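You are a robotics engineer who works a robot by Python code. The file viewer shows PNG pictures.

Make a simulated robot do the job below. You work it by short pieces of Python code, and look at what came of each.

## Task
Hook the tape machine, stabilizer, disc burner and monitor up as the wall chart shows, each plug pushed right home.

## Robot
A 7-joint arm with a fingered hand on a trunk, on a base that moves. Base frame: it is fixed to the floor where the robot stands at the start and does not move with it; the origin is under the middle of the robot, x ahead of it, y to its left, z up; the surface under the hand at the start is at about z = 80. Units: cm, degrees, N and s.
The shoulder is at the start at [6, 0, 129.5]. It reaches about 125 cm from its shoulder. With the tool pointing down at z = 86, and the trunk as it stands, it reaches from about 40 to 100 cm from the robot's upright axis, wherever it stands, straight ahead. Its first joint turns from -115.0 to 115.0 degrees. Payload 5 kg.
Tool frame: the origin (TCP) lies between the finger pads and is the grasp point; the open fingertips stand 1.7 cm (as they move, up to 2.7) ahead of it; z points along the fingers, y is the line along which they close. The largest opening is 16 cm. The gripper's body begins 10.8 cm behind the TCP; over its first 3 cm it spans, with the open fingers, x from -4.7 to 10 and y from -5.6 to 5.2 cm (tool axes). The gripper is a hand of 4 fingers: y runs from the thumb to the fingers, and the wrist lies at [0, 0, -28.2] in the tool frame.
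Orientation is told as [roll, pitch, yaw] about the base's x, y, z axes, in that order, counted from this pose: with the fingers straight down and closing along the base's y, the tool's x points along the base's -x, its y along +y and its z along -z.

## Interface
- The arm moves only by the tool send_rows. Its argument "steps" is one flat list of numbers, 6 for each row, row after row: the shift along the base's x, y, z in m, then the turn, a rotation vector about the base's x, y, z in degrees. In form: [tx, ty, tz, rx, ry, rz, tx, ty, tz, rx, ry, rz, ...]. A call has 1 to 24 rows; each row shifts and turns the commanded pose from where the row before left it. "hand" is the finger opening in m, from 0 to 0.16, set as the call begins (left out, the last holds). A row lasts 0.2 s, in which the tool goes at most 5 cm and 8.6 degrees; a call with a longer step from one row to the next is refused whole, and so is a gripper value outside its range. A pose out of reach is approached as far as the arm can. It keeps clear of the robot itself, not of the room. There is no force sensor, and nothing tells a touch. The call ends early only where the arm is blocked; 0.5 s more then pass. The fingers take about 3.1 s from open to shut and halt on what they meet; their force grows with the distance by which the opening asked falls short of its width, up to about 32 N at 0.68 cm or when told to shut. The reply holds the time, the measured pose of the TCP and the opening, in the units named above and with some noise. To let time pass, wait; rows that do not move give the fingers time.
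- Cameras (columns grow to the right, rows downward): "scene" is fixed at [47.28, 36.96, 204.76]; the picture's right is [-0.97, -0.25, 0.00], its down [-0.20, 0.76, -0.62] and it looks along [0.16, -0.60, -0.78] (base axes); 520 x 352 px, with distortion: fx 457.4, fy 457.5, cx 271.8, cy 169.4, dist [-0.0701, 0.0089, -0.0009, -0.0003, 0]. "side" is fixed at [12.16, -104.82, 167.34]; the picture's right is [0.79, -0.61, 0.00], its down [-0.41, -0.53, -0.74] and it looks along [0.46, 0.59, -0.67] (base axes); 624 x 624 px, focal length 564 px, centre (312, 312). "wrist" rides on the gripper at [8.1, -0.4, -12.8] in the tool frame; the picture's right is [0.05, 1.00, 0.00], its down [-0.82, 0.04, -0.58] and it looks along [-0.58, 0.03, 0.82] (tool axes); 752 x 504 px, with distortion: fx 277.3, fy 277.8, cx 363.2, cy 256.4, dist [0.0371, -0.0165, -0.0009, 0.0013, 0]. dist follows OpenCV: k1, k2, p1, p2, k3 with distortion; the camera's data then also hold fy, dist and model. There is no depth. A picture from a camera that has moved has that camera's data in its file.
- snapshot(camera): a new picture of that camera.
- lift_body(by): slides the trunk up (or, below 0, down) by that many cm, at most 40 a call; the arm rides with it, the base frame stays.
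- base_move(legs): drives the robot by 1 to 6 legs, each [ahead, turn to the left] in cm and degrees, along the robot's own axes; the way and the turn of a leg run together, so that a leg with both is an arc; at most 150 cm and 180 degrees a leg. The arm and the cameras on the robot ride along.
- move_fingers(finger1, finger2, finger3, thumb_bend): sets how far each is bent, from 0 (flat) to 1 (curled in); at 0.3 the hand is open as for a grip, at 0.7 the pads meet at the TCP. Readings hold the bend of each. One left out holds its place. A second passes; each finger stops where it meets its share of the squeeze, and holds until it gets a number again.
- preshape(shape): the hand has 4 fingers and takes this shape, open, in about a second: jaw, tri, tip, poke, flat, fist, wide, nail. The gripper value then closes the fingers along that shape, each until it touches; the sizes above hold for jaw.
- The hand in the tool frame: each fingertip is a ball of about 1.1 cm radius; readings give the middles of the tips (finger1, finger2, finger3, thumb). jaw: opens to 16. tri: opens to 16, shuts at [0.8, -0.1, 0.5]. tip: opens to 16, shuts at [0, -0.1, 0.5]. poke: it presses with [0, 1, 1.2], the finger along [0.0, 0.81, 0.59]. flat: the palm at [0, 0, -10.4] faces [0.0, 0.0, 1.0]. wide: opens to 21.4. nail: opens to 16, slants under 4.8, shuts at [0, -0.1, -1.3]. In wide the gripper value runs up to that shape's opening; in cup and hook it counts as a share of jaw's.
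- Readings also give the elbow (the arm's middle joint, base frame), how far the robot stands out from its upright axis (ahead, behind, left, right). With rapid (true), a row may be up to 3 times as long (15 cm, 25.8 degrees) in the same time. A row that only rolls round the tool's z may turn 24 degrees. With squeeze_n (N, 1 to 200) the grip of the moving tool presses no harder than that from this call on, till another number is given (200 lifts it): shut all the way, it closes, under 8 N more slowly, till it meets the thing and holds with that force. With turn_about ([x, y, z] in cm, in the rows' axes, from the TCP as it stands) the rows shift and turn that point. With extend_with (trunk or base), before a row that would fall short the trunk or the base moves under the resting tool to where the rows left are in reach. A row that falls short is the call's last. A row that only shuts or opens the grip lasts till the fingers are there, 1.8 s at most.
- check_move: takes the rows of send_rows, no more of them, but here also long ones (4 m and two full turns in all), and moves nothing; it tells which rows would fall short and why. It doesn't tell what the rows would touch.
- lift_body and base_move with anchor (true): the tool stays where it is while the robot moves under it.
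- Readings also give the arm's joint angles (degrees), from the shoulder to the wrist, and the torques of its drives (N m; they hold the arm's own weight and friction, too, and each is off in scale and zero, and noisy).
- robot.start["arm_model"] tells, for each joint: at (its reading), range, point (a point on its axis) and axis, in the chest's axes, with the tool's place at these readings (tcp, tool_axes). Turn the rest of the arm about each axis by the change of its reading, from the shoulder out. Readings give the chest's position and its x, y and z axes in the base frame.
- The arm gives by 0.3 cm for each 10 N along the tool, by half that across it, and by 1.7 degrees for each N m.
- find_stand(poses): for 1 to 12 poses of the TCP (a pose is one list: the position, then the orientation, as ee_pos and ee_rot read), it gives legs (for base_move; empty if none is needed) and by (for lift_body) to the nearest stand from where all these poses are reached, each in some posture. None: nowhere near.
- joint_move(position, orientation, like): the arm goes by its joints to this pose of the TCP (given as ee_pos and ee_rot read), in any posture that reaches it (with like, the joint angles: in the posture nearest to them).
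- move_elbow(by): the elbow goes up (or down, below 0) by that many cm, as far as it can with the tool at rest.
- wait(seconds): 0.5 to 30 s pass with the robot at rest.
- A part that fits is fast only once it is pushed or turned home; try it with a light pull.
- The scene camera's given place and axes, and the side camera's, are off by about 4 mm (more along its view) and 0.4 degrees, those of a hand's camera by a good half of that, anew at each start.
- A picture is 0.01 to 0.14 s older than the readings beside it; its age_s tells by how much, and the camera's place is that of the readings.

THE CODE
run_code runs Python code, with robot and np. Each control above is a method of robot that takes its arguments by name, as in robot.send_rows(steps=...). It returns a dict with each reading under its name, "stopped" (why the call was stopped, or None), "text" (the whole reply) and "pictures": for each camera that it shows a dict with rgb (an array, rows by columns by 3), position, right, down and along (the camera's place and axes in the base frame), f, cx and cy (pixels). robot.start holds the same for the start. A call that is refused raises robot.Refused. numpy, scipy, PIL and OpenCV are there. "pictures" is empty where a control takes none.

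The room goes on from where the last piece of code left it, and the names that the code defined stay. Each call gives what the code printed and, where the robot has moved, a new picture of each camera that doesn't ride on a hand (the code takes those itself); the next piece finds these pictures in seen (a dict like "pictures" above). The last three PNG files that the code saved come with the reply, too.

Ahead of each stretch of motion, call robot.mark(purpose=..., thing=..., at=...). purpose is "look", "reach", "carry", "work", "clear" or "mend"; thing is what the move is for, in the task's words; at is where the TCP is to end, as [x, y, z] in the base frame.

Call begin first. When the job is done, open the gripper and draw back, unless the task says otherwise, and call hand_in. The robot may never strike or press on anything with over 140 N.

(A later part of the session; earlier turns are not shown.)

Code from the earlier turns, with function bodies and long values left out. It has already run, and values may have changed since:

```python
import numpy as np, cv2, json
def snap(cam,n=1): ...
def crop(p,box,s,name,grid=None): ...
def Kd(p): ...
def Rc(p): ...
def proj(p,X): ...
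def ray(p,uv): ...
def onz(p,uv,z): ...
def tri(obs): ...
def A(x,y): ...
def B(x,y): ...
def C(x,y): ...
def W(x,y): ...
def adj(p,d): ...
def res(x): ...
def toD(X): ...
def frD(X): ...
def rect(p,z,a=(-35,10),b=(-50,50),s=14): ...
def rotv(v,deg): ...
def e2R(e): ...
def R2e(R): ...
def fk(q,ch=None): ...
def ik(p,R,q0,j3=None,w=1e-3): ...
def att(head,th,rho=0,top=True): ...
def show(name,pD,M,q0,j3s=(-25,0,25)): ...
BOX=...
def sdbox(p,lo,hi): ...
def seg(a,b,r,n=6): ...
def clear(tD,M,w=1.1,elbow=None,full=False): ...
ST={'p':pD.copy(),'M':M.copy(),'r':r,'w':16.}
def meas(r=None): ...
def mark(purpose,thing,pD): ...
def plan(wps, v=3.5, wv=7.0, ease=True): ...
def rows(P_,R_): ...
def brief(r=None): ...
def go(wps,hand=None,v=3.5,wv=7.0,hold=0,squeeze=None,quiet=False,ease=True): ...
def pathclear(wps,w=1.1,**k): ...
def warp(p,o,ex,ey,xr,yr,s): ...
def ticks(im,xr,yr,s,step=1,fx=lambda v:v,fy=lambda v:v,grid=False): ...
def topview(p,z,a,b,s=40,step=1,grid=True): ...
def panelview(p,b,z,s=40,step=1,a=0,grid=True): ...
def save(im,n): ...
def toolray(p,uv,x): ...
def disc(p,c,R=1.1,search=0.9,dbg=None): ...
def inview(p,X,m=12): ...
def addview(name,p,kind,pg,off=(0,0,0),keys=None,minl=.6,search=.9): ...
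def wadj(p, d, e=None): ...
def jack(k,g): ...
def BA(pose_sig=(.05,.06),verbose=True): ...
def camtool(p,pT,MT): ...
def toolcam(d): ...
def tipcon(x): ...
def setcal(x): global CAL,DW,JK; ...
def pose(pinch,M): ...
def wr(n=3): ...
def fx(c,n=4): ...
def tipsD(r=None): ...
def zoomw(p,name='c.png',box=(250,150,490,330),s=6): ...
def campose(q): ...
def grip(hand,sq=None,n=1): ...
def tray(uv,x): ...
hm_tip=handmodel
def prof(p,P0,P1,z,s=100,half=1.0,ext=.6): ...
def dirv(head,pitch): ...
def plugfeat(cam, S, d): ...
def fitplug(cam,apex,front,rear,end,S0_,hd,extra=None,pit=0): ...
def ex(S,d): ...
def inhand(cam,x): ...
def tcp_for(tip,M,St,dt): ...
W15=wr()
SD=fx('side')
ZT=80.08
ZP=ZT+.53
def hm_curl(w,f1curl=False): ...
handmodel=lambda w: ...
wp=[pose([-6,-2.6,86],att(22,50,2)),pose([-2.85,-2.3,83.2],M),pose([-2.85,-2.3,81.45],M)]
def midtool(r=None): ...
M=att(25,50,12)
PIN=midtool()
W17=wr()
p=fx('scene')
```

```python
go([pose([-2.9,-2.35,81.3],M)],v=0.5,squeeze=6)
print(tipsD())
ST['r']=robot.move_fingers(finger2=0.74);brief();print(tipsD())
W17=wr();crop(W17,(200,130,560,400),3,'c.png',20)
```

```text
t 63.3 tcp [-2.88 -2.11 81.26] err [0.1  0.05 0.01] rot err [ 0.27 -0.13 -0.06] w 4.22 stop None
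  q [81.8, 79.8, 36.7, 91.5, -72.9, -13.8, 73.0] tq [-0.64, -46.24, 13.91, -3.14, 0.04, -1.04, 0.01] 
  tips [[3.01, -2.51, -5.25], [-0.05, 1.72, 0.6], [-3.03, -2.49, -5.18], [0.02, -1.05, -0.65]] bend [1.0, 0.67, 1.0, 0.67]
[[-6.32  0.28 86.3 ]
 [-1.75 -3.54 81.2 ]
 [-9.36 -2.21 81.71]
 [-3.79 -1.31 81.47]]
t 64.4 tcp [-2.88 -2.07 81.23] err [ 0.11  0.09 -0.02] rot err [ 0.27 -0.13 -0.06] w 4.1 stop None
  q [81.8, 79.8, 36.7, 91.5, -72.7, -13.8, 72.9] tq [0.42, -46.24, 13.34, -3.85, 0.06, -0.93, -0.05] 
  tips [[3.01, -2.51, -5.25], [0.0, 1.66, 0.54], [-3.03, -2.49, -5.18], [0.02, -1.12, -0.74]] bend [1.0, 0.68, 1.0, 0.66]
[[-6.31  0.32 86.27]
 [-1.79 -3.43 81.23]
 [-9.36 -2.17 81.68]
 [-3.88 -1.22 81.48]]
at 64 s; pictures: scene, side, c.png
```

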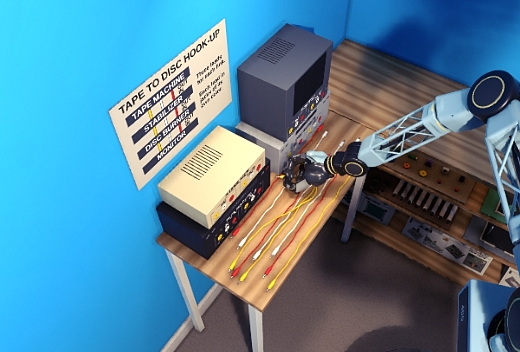

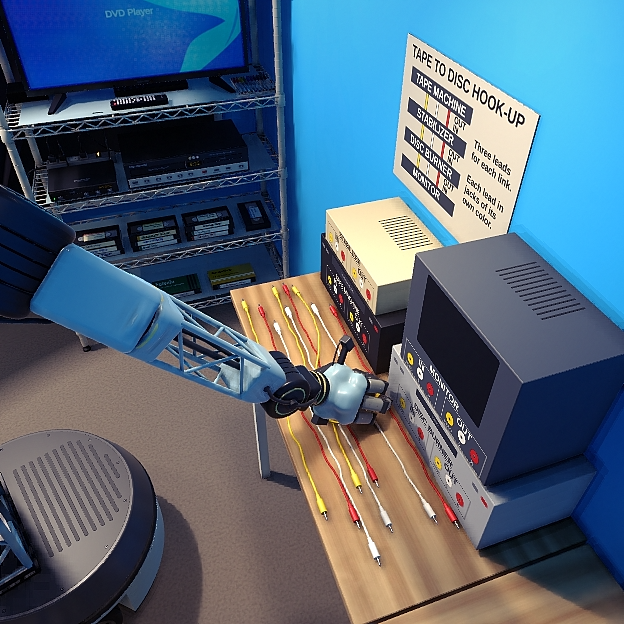

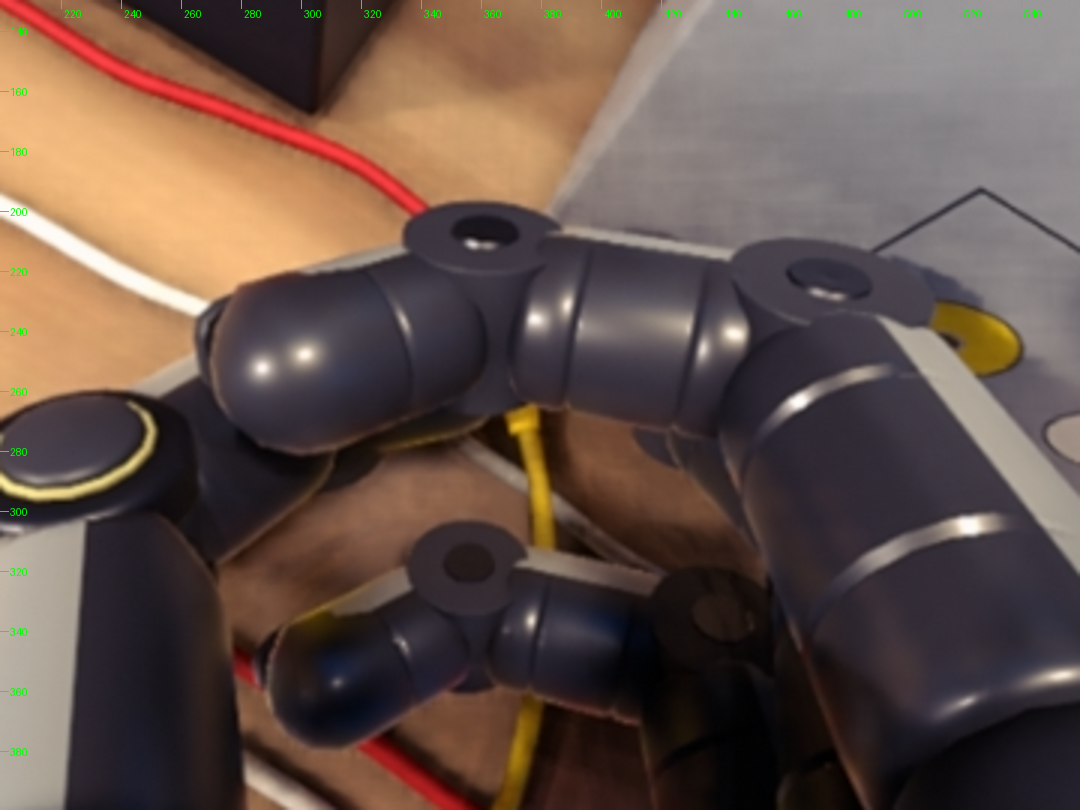

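```python
go([pose([-3.0,-2.4,82.3],M),pose([-4.0,-3.1,82.5],M)],v=0.6)
print(tipsD())
W18=wr();crop(W18,(200,130,560,400),3,'c.png',20)
```

```text
t 65.9 tcp [-4.15 -2.89 82.43] err [-0.07  0.02 -0.02] rot err [ 0.27 -0.13 -0.06] w 4.03 stop None
  q [83.6, 78.7, 37.2, 93.2, -74.4, -13.5, 73.9] tq [-0.5, -47.91, 15.11, -4.11, 0.06, -1.65, -0.07] 
  tips [[3.01, -2.51, -5.25], [-0.05, 1.64, 0.55], [-3.03, -2.49, -5.18], [-0.01, -1.05, -0.83]] bend [1.0, 0.67, 1.0, 0.66]
[[ -7.58  -0.5   87.47]
 [ -3.08  -4.26  82.38]
 [-10.63  -2.99  82.88]
 [ -5.21  -2.14  82.73]]
at 66 s; pictures: scene, side, c.png
```

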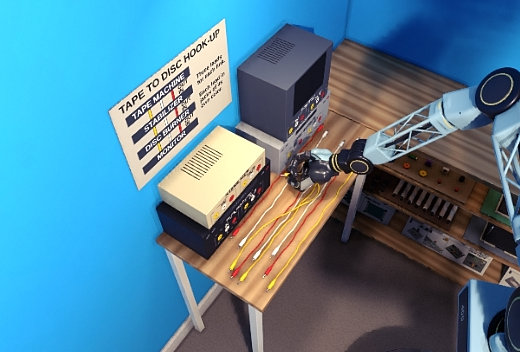

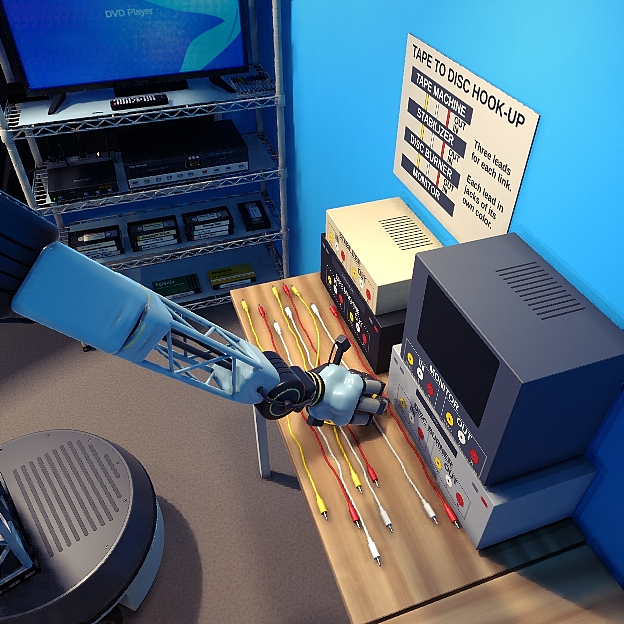

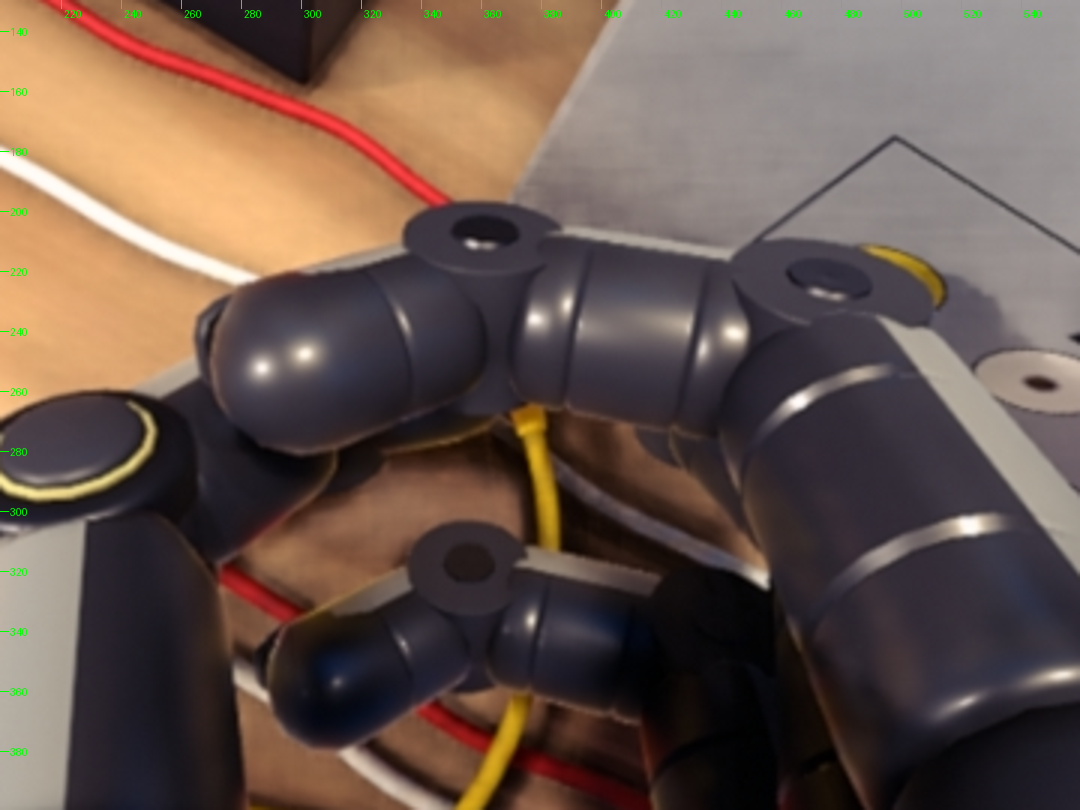

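```python
mark('carry','yellow lead to tape machine OUT',[-8,2,85])
M=att(-10,50,10)
go([pose([-7,-2.5,84.0],att(12,50,11)),pose([-8.5,2,85.5],M)],v=1.5,wv=5)
ST['r']=robot.move_fingers(finger1=0.0);brief()
ST['r']=robot.wait(seconds=2);brief()
W18=wr();crop(W18,(200,130,560,400),3,'c.png',20)
```

```text
t 68.4 tcp [-8.44  2.23 85.31] err [ 0.02  0.02 -0.14] rot err [-0.1  -0.23 -0.2 ] w 4.06 stop None
  q [59.8, 64.7, 18.4, 114.1, -0.5, -46.4, 55.6] tq [-0.88, -44.8, 7.87, -3.69, -0.16, -1.42, -0.01] 
  tips [[3.01, -2.51, -5.25], [-0.05, 1.64, 0.55], [-3.03, -2.49, -5.18], [-0.01, -1.05, -0.83]] bend [1.0, 0.67, 1.0, 0.66]
t 69.7 tcp [-8.43  2.25 85.32] err [ 0.03  0.05 -0.13] rot err [-0.1  -0.23 -0.2 ] w 3.31 stop None
  q [59.8, 64.7, 18.4, 114.1, -0.5, -46.4, 55.6] tq [-0.6, -45.27, 7.93, -3.64, -0.34, -1.53, -0.04] 
  tips [[3.02, -2.15, -4.43], [0.06, 1.3, 0.35], [-3.03, -2.49, -5.18], [0.03, -1.0, -0.84]] bend [0.95, 0.7, 1.0, 0.67]
t 71.8 tcp [-8.43  2.25 85.32] err [ 0.03  0.05 -0.13] rot err [-0.1  -0.23 -0.2 ] w 2.06 stop None
  q [59.8, 64.7, 18.4, 114.1, -0.5, -46.4, 55.6] tq [-0.4, -45.67, 7.21, -3.28, -0.26, -1.62, -0.11] 
  tips [[3.01, -0.8, -2.6], [0.06, 1.3, 0.35], [-3.03, -2.49, -5.18], [0.03, -1.0, -0.84]] bend [0.85, 0.7, 1.0, 0.67]
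at 72 s; pictures: scene, side, c.png
```

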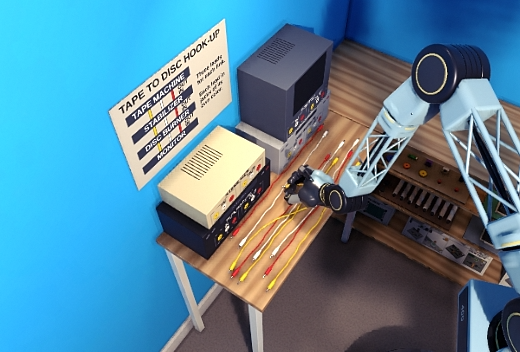

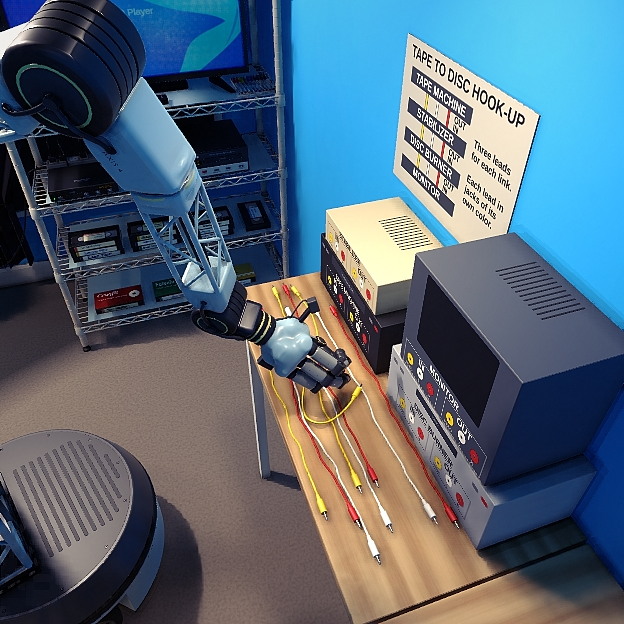

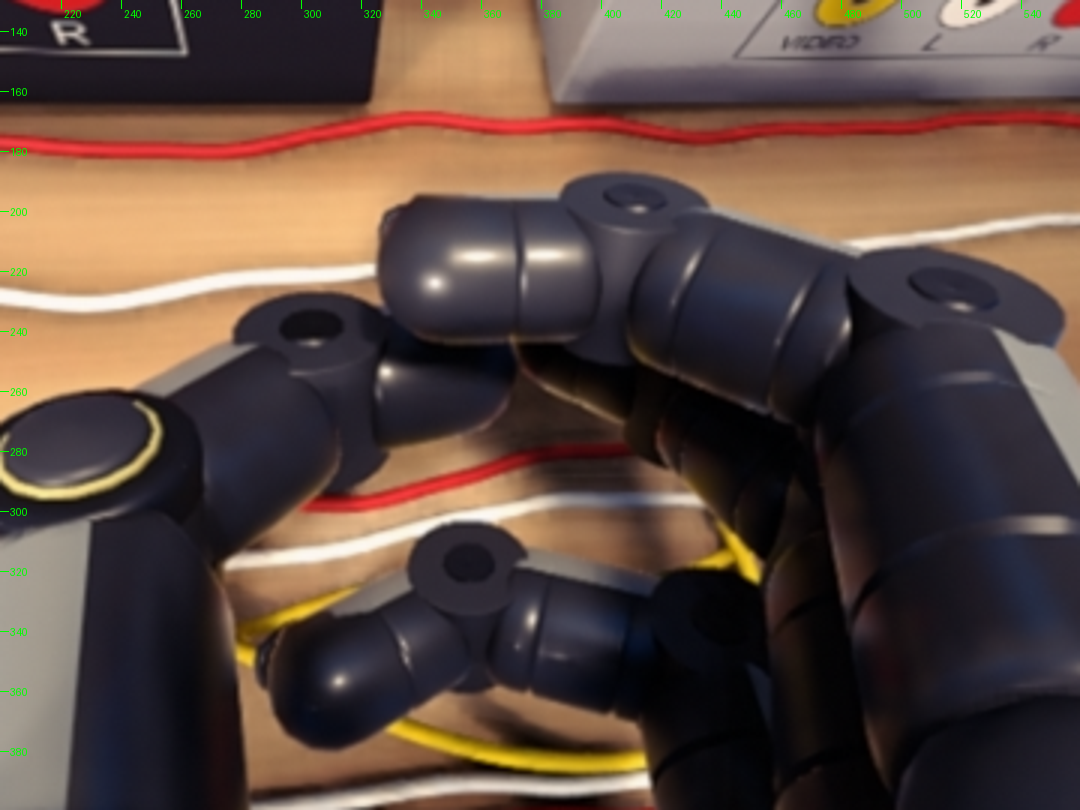

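```python
mark('mend','right plug of the inner yellow lead',ST['p'])
robot.send_rows(steps=[0.]*6,squeeze_n=200)
ST['r']=robot.move_fingers(finger1=0.0,finger2=0.655,thumb_bend=0.66);brief()
ST['r']=robot.wait(seconds=3.5);brief()
W19=wr();crop(W19,(200,130,560,400),3,'c.png',20)
SD=fx('side')
save(np.hstack([topview(W19,ZP,(-20,2),(-9,6),40),topview(SD,ZP,(-20,2),(-9,6),40)]),'a.png')
```

```text
t 73.8 tcp [-8.43  2.25 85.32] err [ 0.03  0.05 -0.13] rot err [-0.1  -0.23 -0.2 ] w 7.74 stop None
  q [59.8, 64.7, 18.4, 114.1, -0.5, -46.4, 55.6] tq [-0.06, -45.57, 7.91, -2.81, -0.45, -1.48, -0.04] 
  tips [[3.0, 6.67, 0.1], [0.02, 2.01, 0.57], [-3.03, -2.49, -5.18], [-0.04, -2.07, 0.46]] bend [0.42, 0.65, 1.0, 0.66]
t 77.2 tcp [-8.43  2.25 85.32] err [ 0.03  0.05 -0.13] rot err [-0.1  -0.23 -0.2 ] w 13.61 stop None
  q [59.8, 64.7, 18.4, 114.1, -0.5, -46.4, 55.6] tq [-0.36, -45.61, 7.92, -4.28, -0.35, -1.57, -0.02] 
  tips [[2.99, 12.59, -1.66], [0.02, 2.01, 0.57], [-3.03, -2.49, -5.18], [-0.04, -2.07, 0.46]] bend [0.01, 0.65, 1.0, 0.66]
at 77 s; pictures: scene, side, c.png, a.png
```

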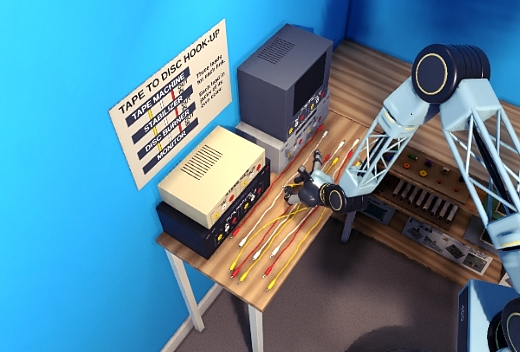

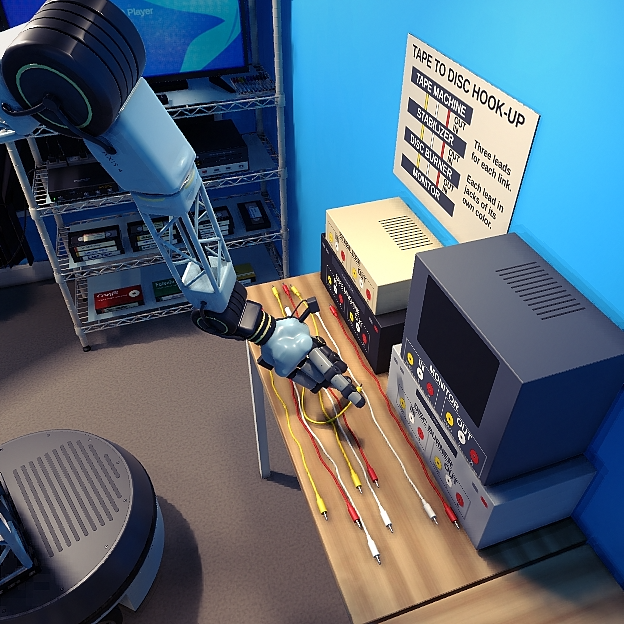

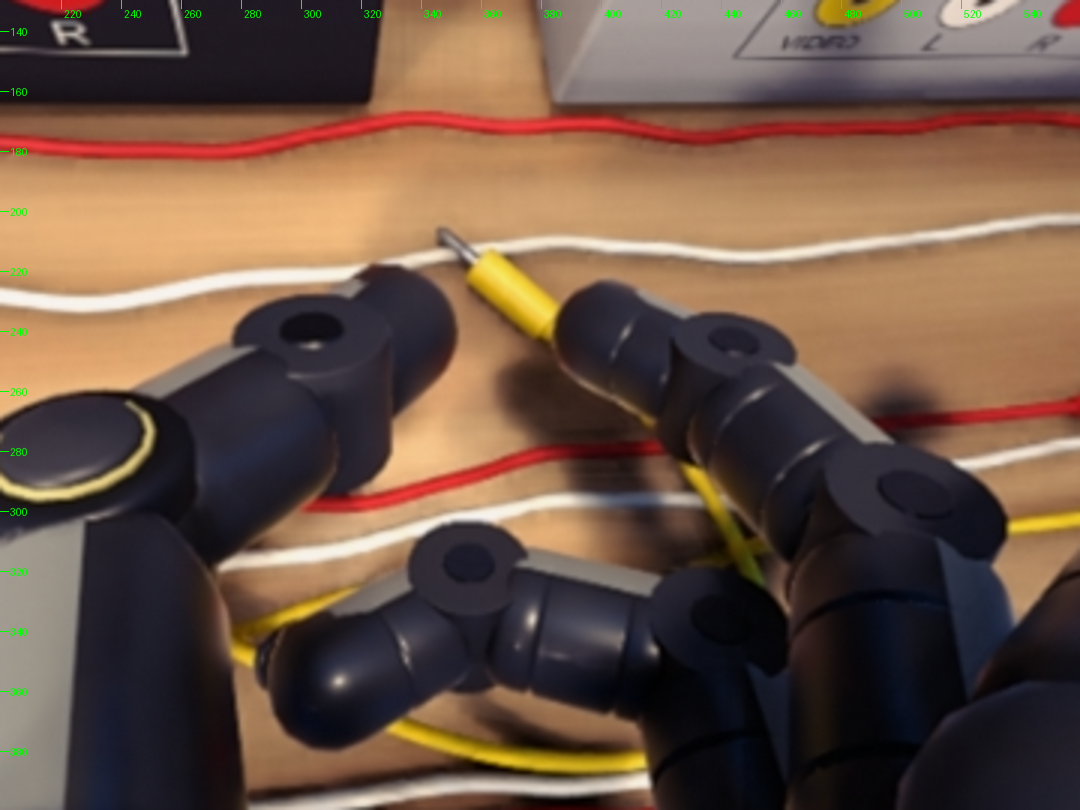

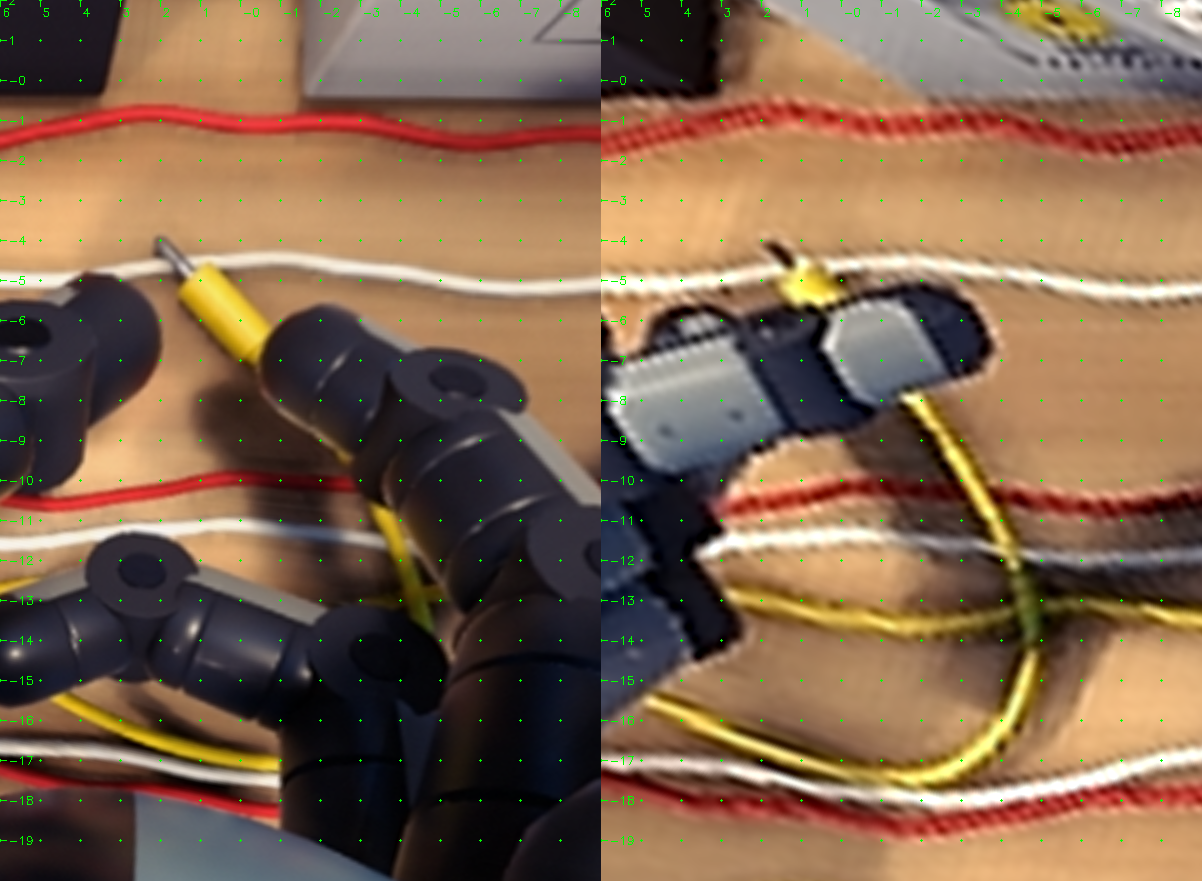

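```python
handmodel=lambda w:hm_curl(w,False)
TH_T=np.array([0,-2.07,0.46])
PIN=TH_T+[0,1.62,0.05]     # where the plug's axis should pass, beside the fixed thumb
M=att(19,51,-3)
wp=[pose([-6.6,0.3,83.3],M),pose([-6.4,0.1,82.2],M),pose([-6.4,0.1,81.28],M)]
print(pathclear(wp,1.9,v=1.2))
mark('reach','right plug of the inner yellow lead',wp[-1][0])
go(wp,v=1.2,wv=6);print(tipsD())
W19=wr();zoomw(W19,box=(290,180,440,300),s=7)
```

```text
(9, [('f2/table', -0.4), ('thumb/table', 0.1), ('f3/table', 0.1), ('f1/burn', 0.2), ('f1/table', 2.9), ('f2/burn', 3.7)])
t 79.9 tcp [-6.45 -0.48 81.77] err [ 0.17 -0.01  0.19] rot err [ 0.01 -0.2  -0.24] w 13.61 stop None
  q [96.0, 90.1, 53.7, 95.3, -69.6, 2.9, 68.5] tq [-1.2, -41.96, 16.03, 1.12, 0.24, -0.44, -0.03] 
  tips [[2.99, 12.59, -1.66], [0.01, 2.1, 0.6], [-3.03, -2.49, -5.18], [-0.04, -2.07, 0.46]] bend [0.01, 0.66, 1.0, 0.66]
[[ -1.8  -12.36  84.49]
 [ -5.33  -2.29  81.29]
 [-12.86  -0.08  82.78]
 [ -6.8    1.6   81.56]]
at 80 s; pictures: scene, side, c.png
```

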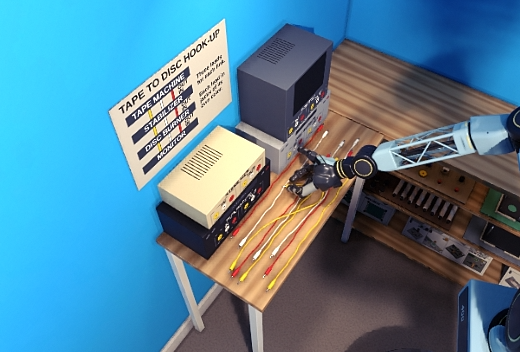

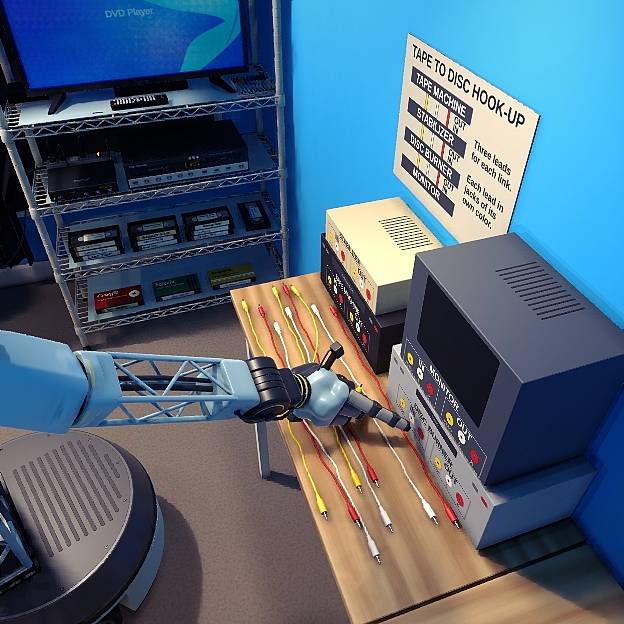

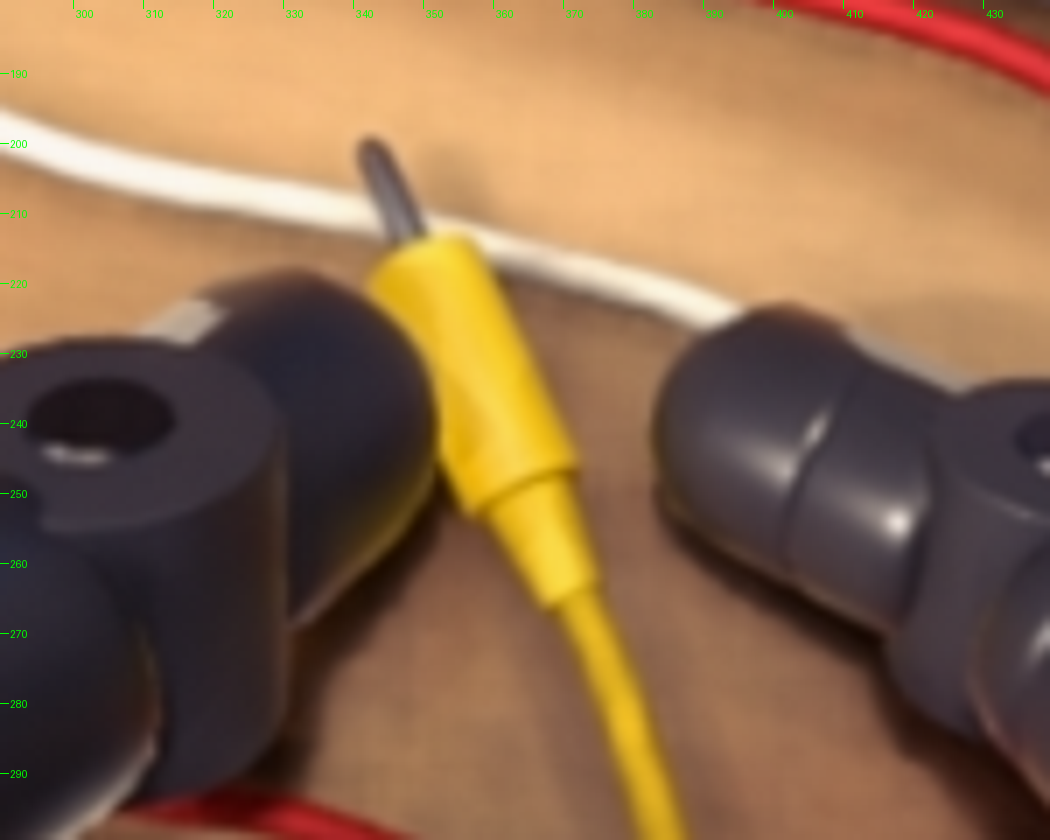

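```python
go([pose([-6.25,0.15,81.35],M)],v=1,squeeze=10,quiet=True)
ST['r']=robot.move_fingers(finger2=0.76);brief();print(tipsD())
W20=wr();zoomw(W20,box=(290,180,440,300),s=7)
```

```text
t 82.1 tcp [-6.53 -0.42 81.73] err [-0.06 -0.    0.08] rot err [-0.07 -0.12 -0.42] w 13.65 stop None
  q [95.7, 89.7, 53.4, 95.4, -69.4, 2.5, 68.7] tq [-1.93, -42.44, 16.66, 0.43, 0.18, -0.87, -0.09] 
  tips [[3.07, 12.55, -1.55], [0.01, 2.1, 0.6], [-3.03, -2.49, -5.18], [-0.04, -2.07, 0.46]] bend [0.0, 0.65, 1.0, 0.66]
[[ -1.8  -12.23  84.45]
 [ -5.42  -2.24  81.26]
 [-12.94   0.    82.75]
 [ -6.88   1.66  81.51]]
at 83 s; pictures: scene, side, c.png
```

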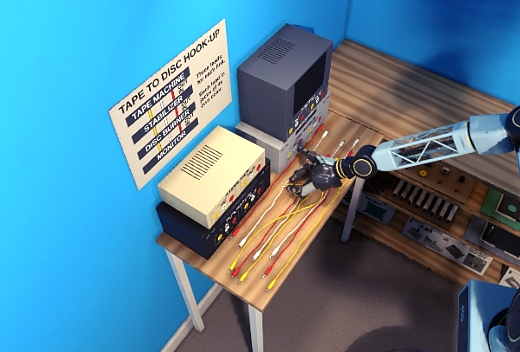

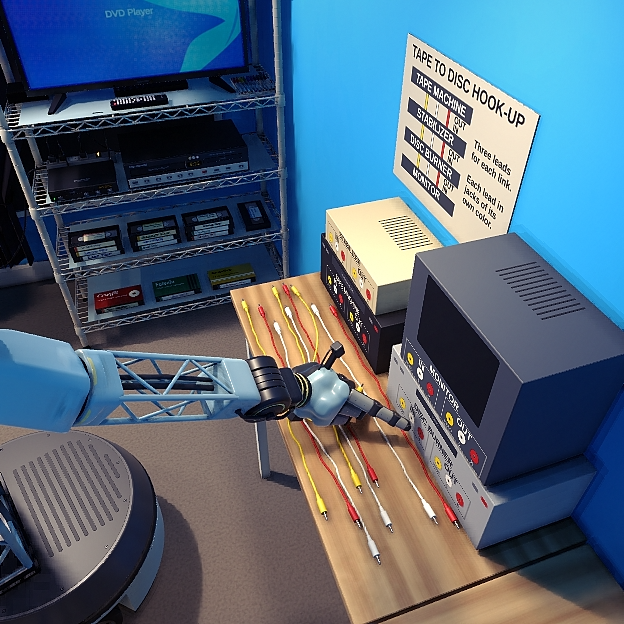

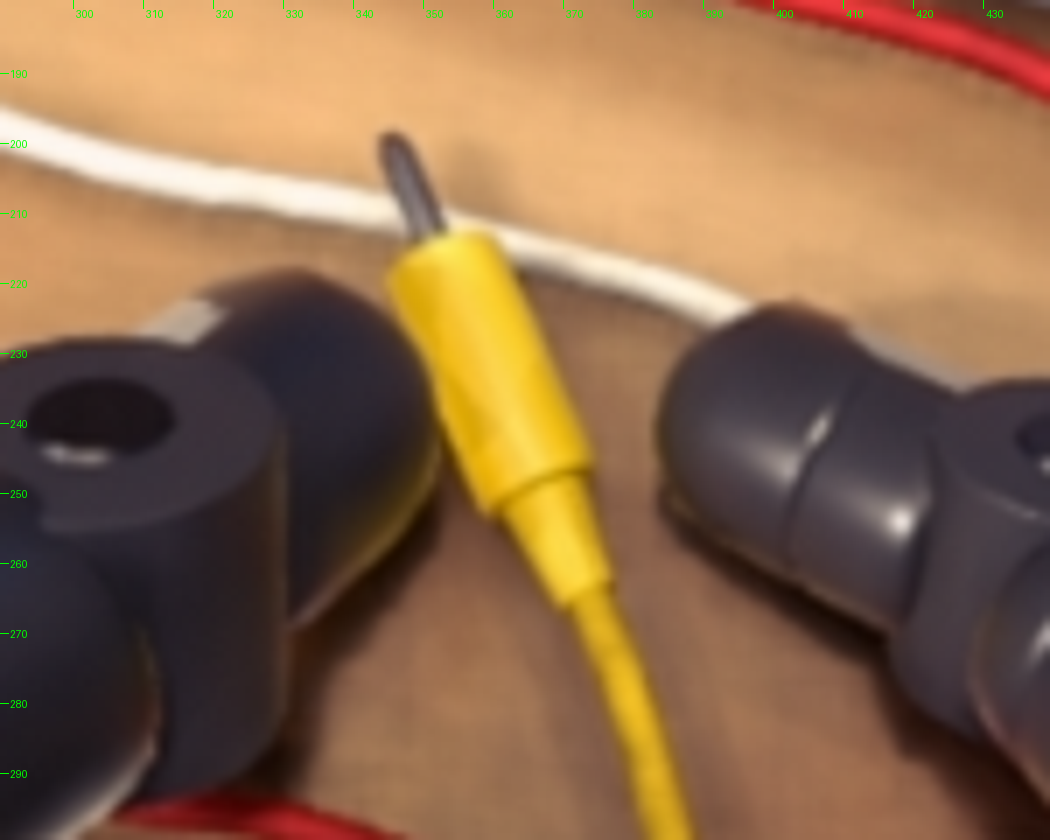

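```python
robot.send_rows(steps=[0.]*6,squeeze_n=200)
ST['r']=robot.move_fingers(finger2=0.715);brief();print(tipsD())
W20=wr();zoomw(W20,box=(290,180,440,300),s=7)
```

```text
t 86.4 tcp [-6.53 -0.4  81.74] err [-0.06  0.02  0.09] rot err [ 0.01 -0.2  -0.44] w 13.7 stop None
  q [95.8, 89.9, 53.6, 95.3, -69.5, 2.8, 68.6] tq [-0.79, -41.95, 18.75, 0.98, 0.16, -0.79, -0.17] 
  tips [[3.07, 12.55, -1.55], [-0.04, 0.68, 0.76], [-3.03, -2.49, -5.18], [-0.04, -2.07, 0.46]] bend [0.0, 0.71, 1.0, 0.66]
[[ -1.8  -12.22  84.45]
 [ -5.78  -0.84  81.2 ]
 [-12.93   0.02  82.75]
 [ -6.88   1.68  81.53]]
at 87 s; pictures: scene, side, c.png
```

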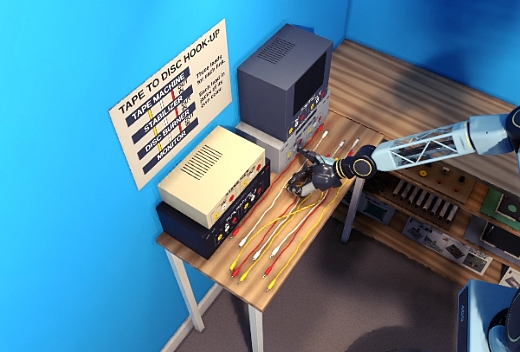

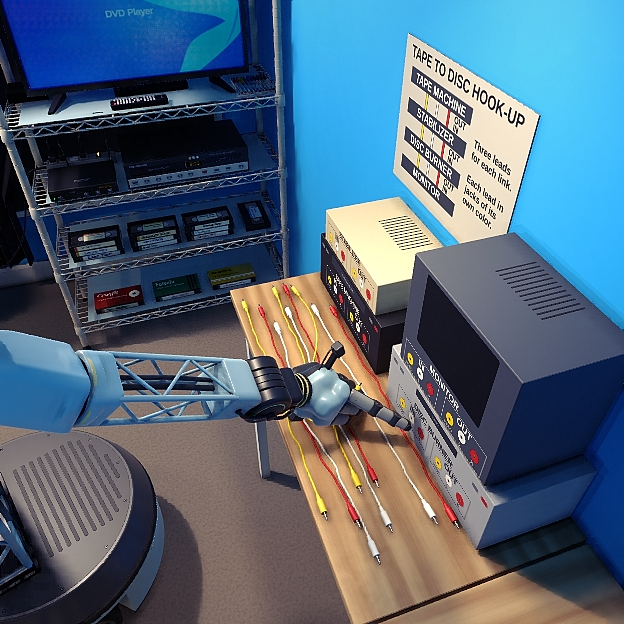

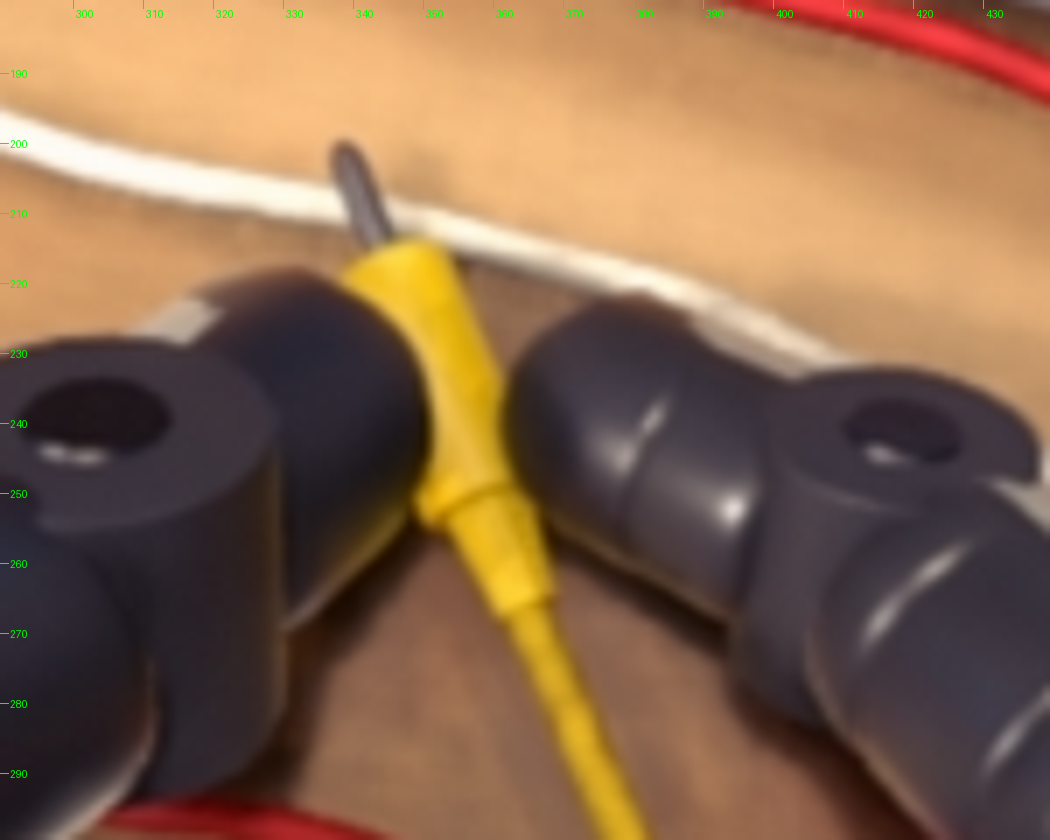

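```python
mark('carry','yellow lead to tape machine OUT',[-7.5,6,84])
go([pose([-6.4,0.15,82.4],M),pose([-7.5,4,83.5],att(-8,51,0))],v=1.0,wv=5)
print(tipsD())
W21=wr();zoomw(W21,box=(290,180,440,300),s=7)
```

```text
t 89.1 tcp [-8.02  3.68 83.81] err [-0.07  0.07 -0.01] rot err [ 0.14  0.08 -0.33] w 13.68 stop None
  q [67.0, 68.6, 23.6, 112.0, -11.9, -41.8, 62.6] tq [-0.55, -45.38, 8.94, -2.78, -0.31, -1.49, -0.19] 
  tips [[3.07, 12.55, -1.55], [-0.11, -0.05, 0.53], [-3.03, -2.49, -5.18], [-0.04, -2.07, 0.46]] bend [0.0, 0.73, 1.0, 0.65]
[[ -9.12  -8.85  87.14]
 [ -7.68   3.68  83.39]
 [-13.53   7.    84.73]
 [ -7.39   5.68  83.49]]
at 89 s; pictures: scene, side, c.png
```

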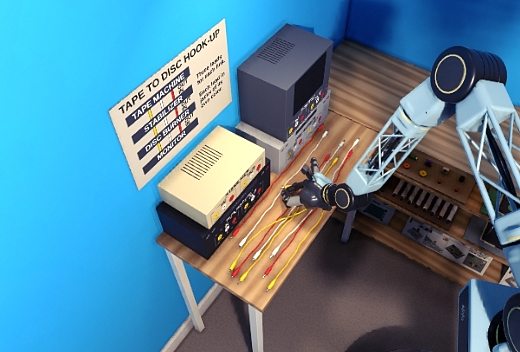

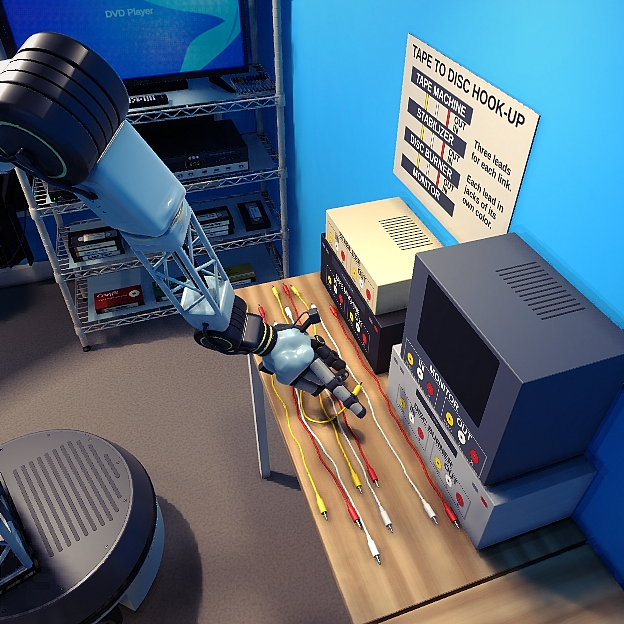

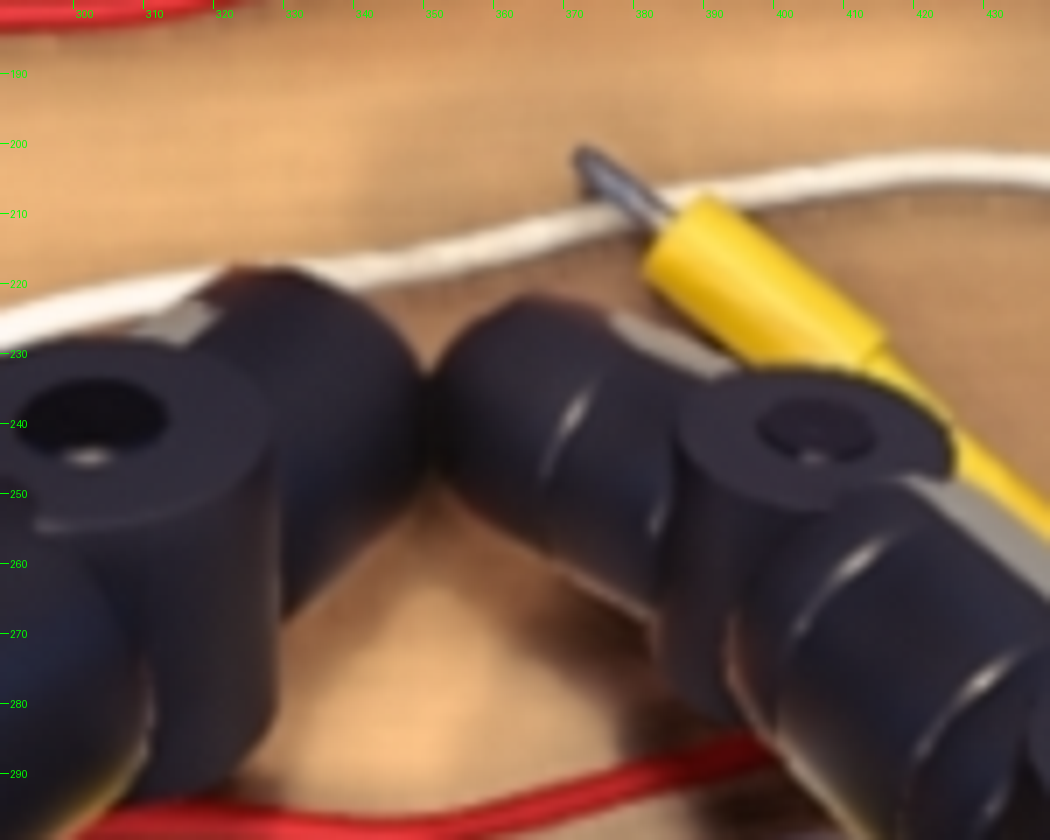

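```python
mark('mend','right plug of the inner yellow lead',[-6.4,0,81.5])
ST['r']=robot.move_fingers(finger2=0.65,thumb_bend=0.668);brief()
M=att(18,50,10)
go([pose([-6.9,1.2,83.6],M)],v=1,wv=4)
W22=wr();zoomw(W22,box=(270,170,470,320),s=5)
save(topview(W22,ZP,(-13,0),(-6,6),55),'a.png')
```

```text
t 89.9 tcp [-8.    3.68 83.8 ] err [-0.05  0.07 -0.02] rot err [ 0.14  0.08 -0.33] w 13.68 stop None
  q [66.9, 68.6, 23.6, 112.0, -11.9, -41.7, 62.6] tq [-0.7, -45.13, 9.52, -3.5, -0.41, -1.45, -0.13] 
  tips [[3.07, 12.55, -1.55], [0.0, 1.66, 0.65], [-3.03, -2.49, -5.18], [-0.04, -2.07, 0.46]] bend [0.0, 0.67, 1.0, 0.65]
t 92.3 tcp [-7.06  0.81 84.02] err [0.1  0.09 0.02] rot err [ 0.02 -0.25 -0.1 ] w 13.68 stop None
  q [76.1, 71.0, 27.2, 103.6, -46.6, -26.0, 61.4] tq [-0.58, -46.46, 11.9, -3.62, 0.06, -1.75, -0.09] 
  tips [[3.07, 12.55, -1.55], [0.01, 1.99, 0.62], [-3.03, -2.49, -5.18], [-0.04, -2.07, 0.46]] bend [0.0, 0.65, 1.0, 0.65]
at 92 s; pictures: scene, side, c.png, a.png
```

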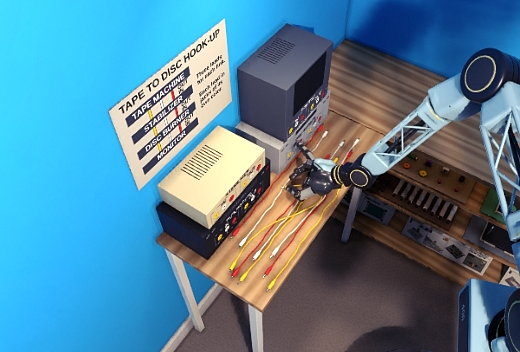

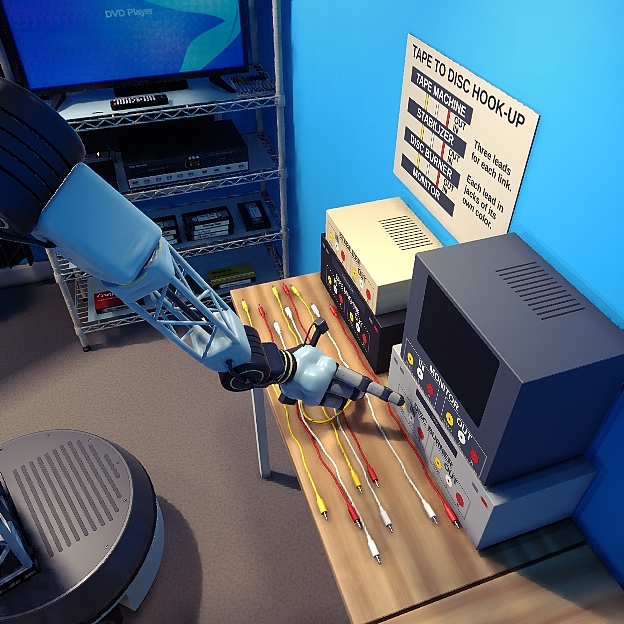

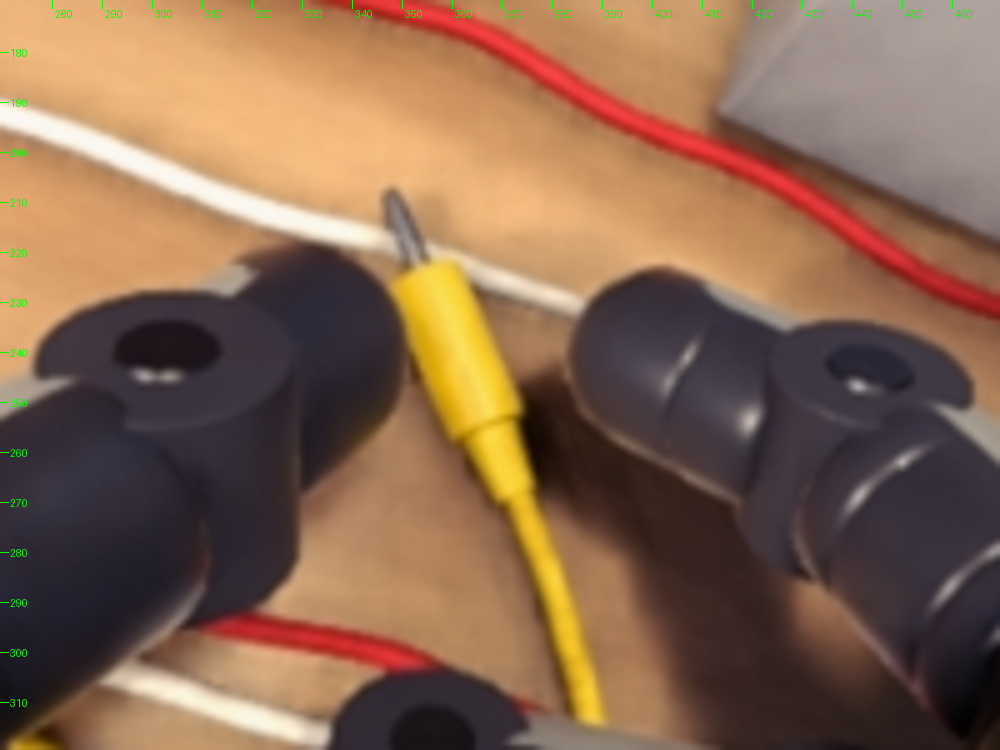

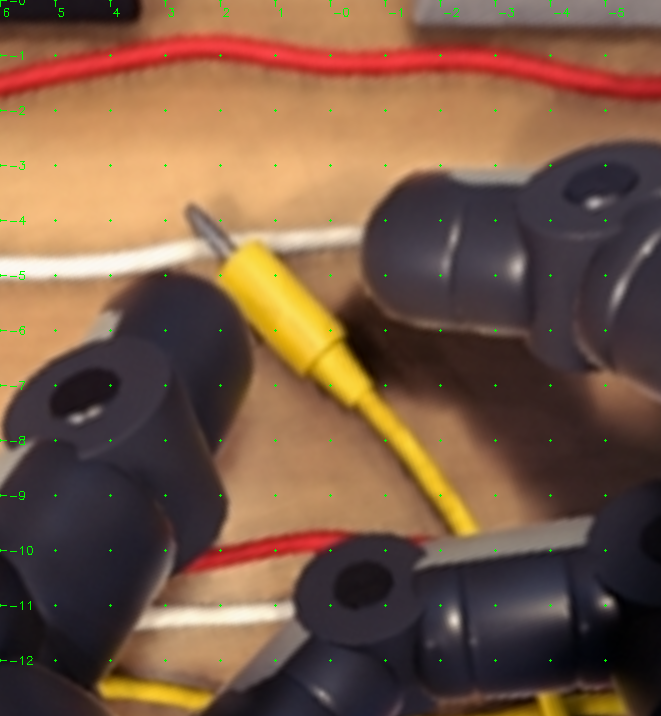

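```python
ST['r']=robot.move_fingers(thumb_bend=0.668);brief()
go([pose([-6.6,0.8,82.9],M)],v=0.15,wv=4,ease=False)
W22=wr();zoomw(W22,box=(270,170,470,320),s=5)
```

```text
t 93.1 tcp [-7.06  0.81 84.02] err [0.1  0.09 0.02] rot err [ 0.13 -0.3  -0.03] w 13.68 stop None
  q [76.1, 71.0, 27.2, 103.6, -46.6, -26.1, 61.4] tq [-1.03, -46.97, 11.71, -3.9, 0.01, -1.52, -0.15] 
  tips [[3.07, 12.55, -1.55], [0.01, 1.99, 0.62], [-3.03, -2.49, -5.18], [-0.04, -2.07, 0.46]] bend [0.0, 0.65, 1.0, 0.65]
t 94.8 tcp [-6.65  0.44 83.33] err [0.21 0.13 0.03] rot err [ 0.13 -0.3  -0.13] w 13.68 stop None
  q [76.2, 72.0, 27.4, 102.4, -47.4, -25.6, 61.6] tq [-0.11, -47.83, 11.15, -4.27, 0.08, -1.64, -0.14] 
  tips [[3.07, 12.55, -1.55], [0.01, 1.99, 0.62], [-3.03, -2.49, -5.18], [-0.04, -2.07, 0.46]] bend [0.0, 0.65, 1.0, 0.65]
at 95 s; pictures: scene, side, c.png
```

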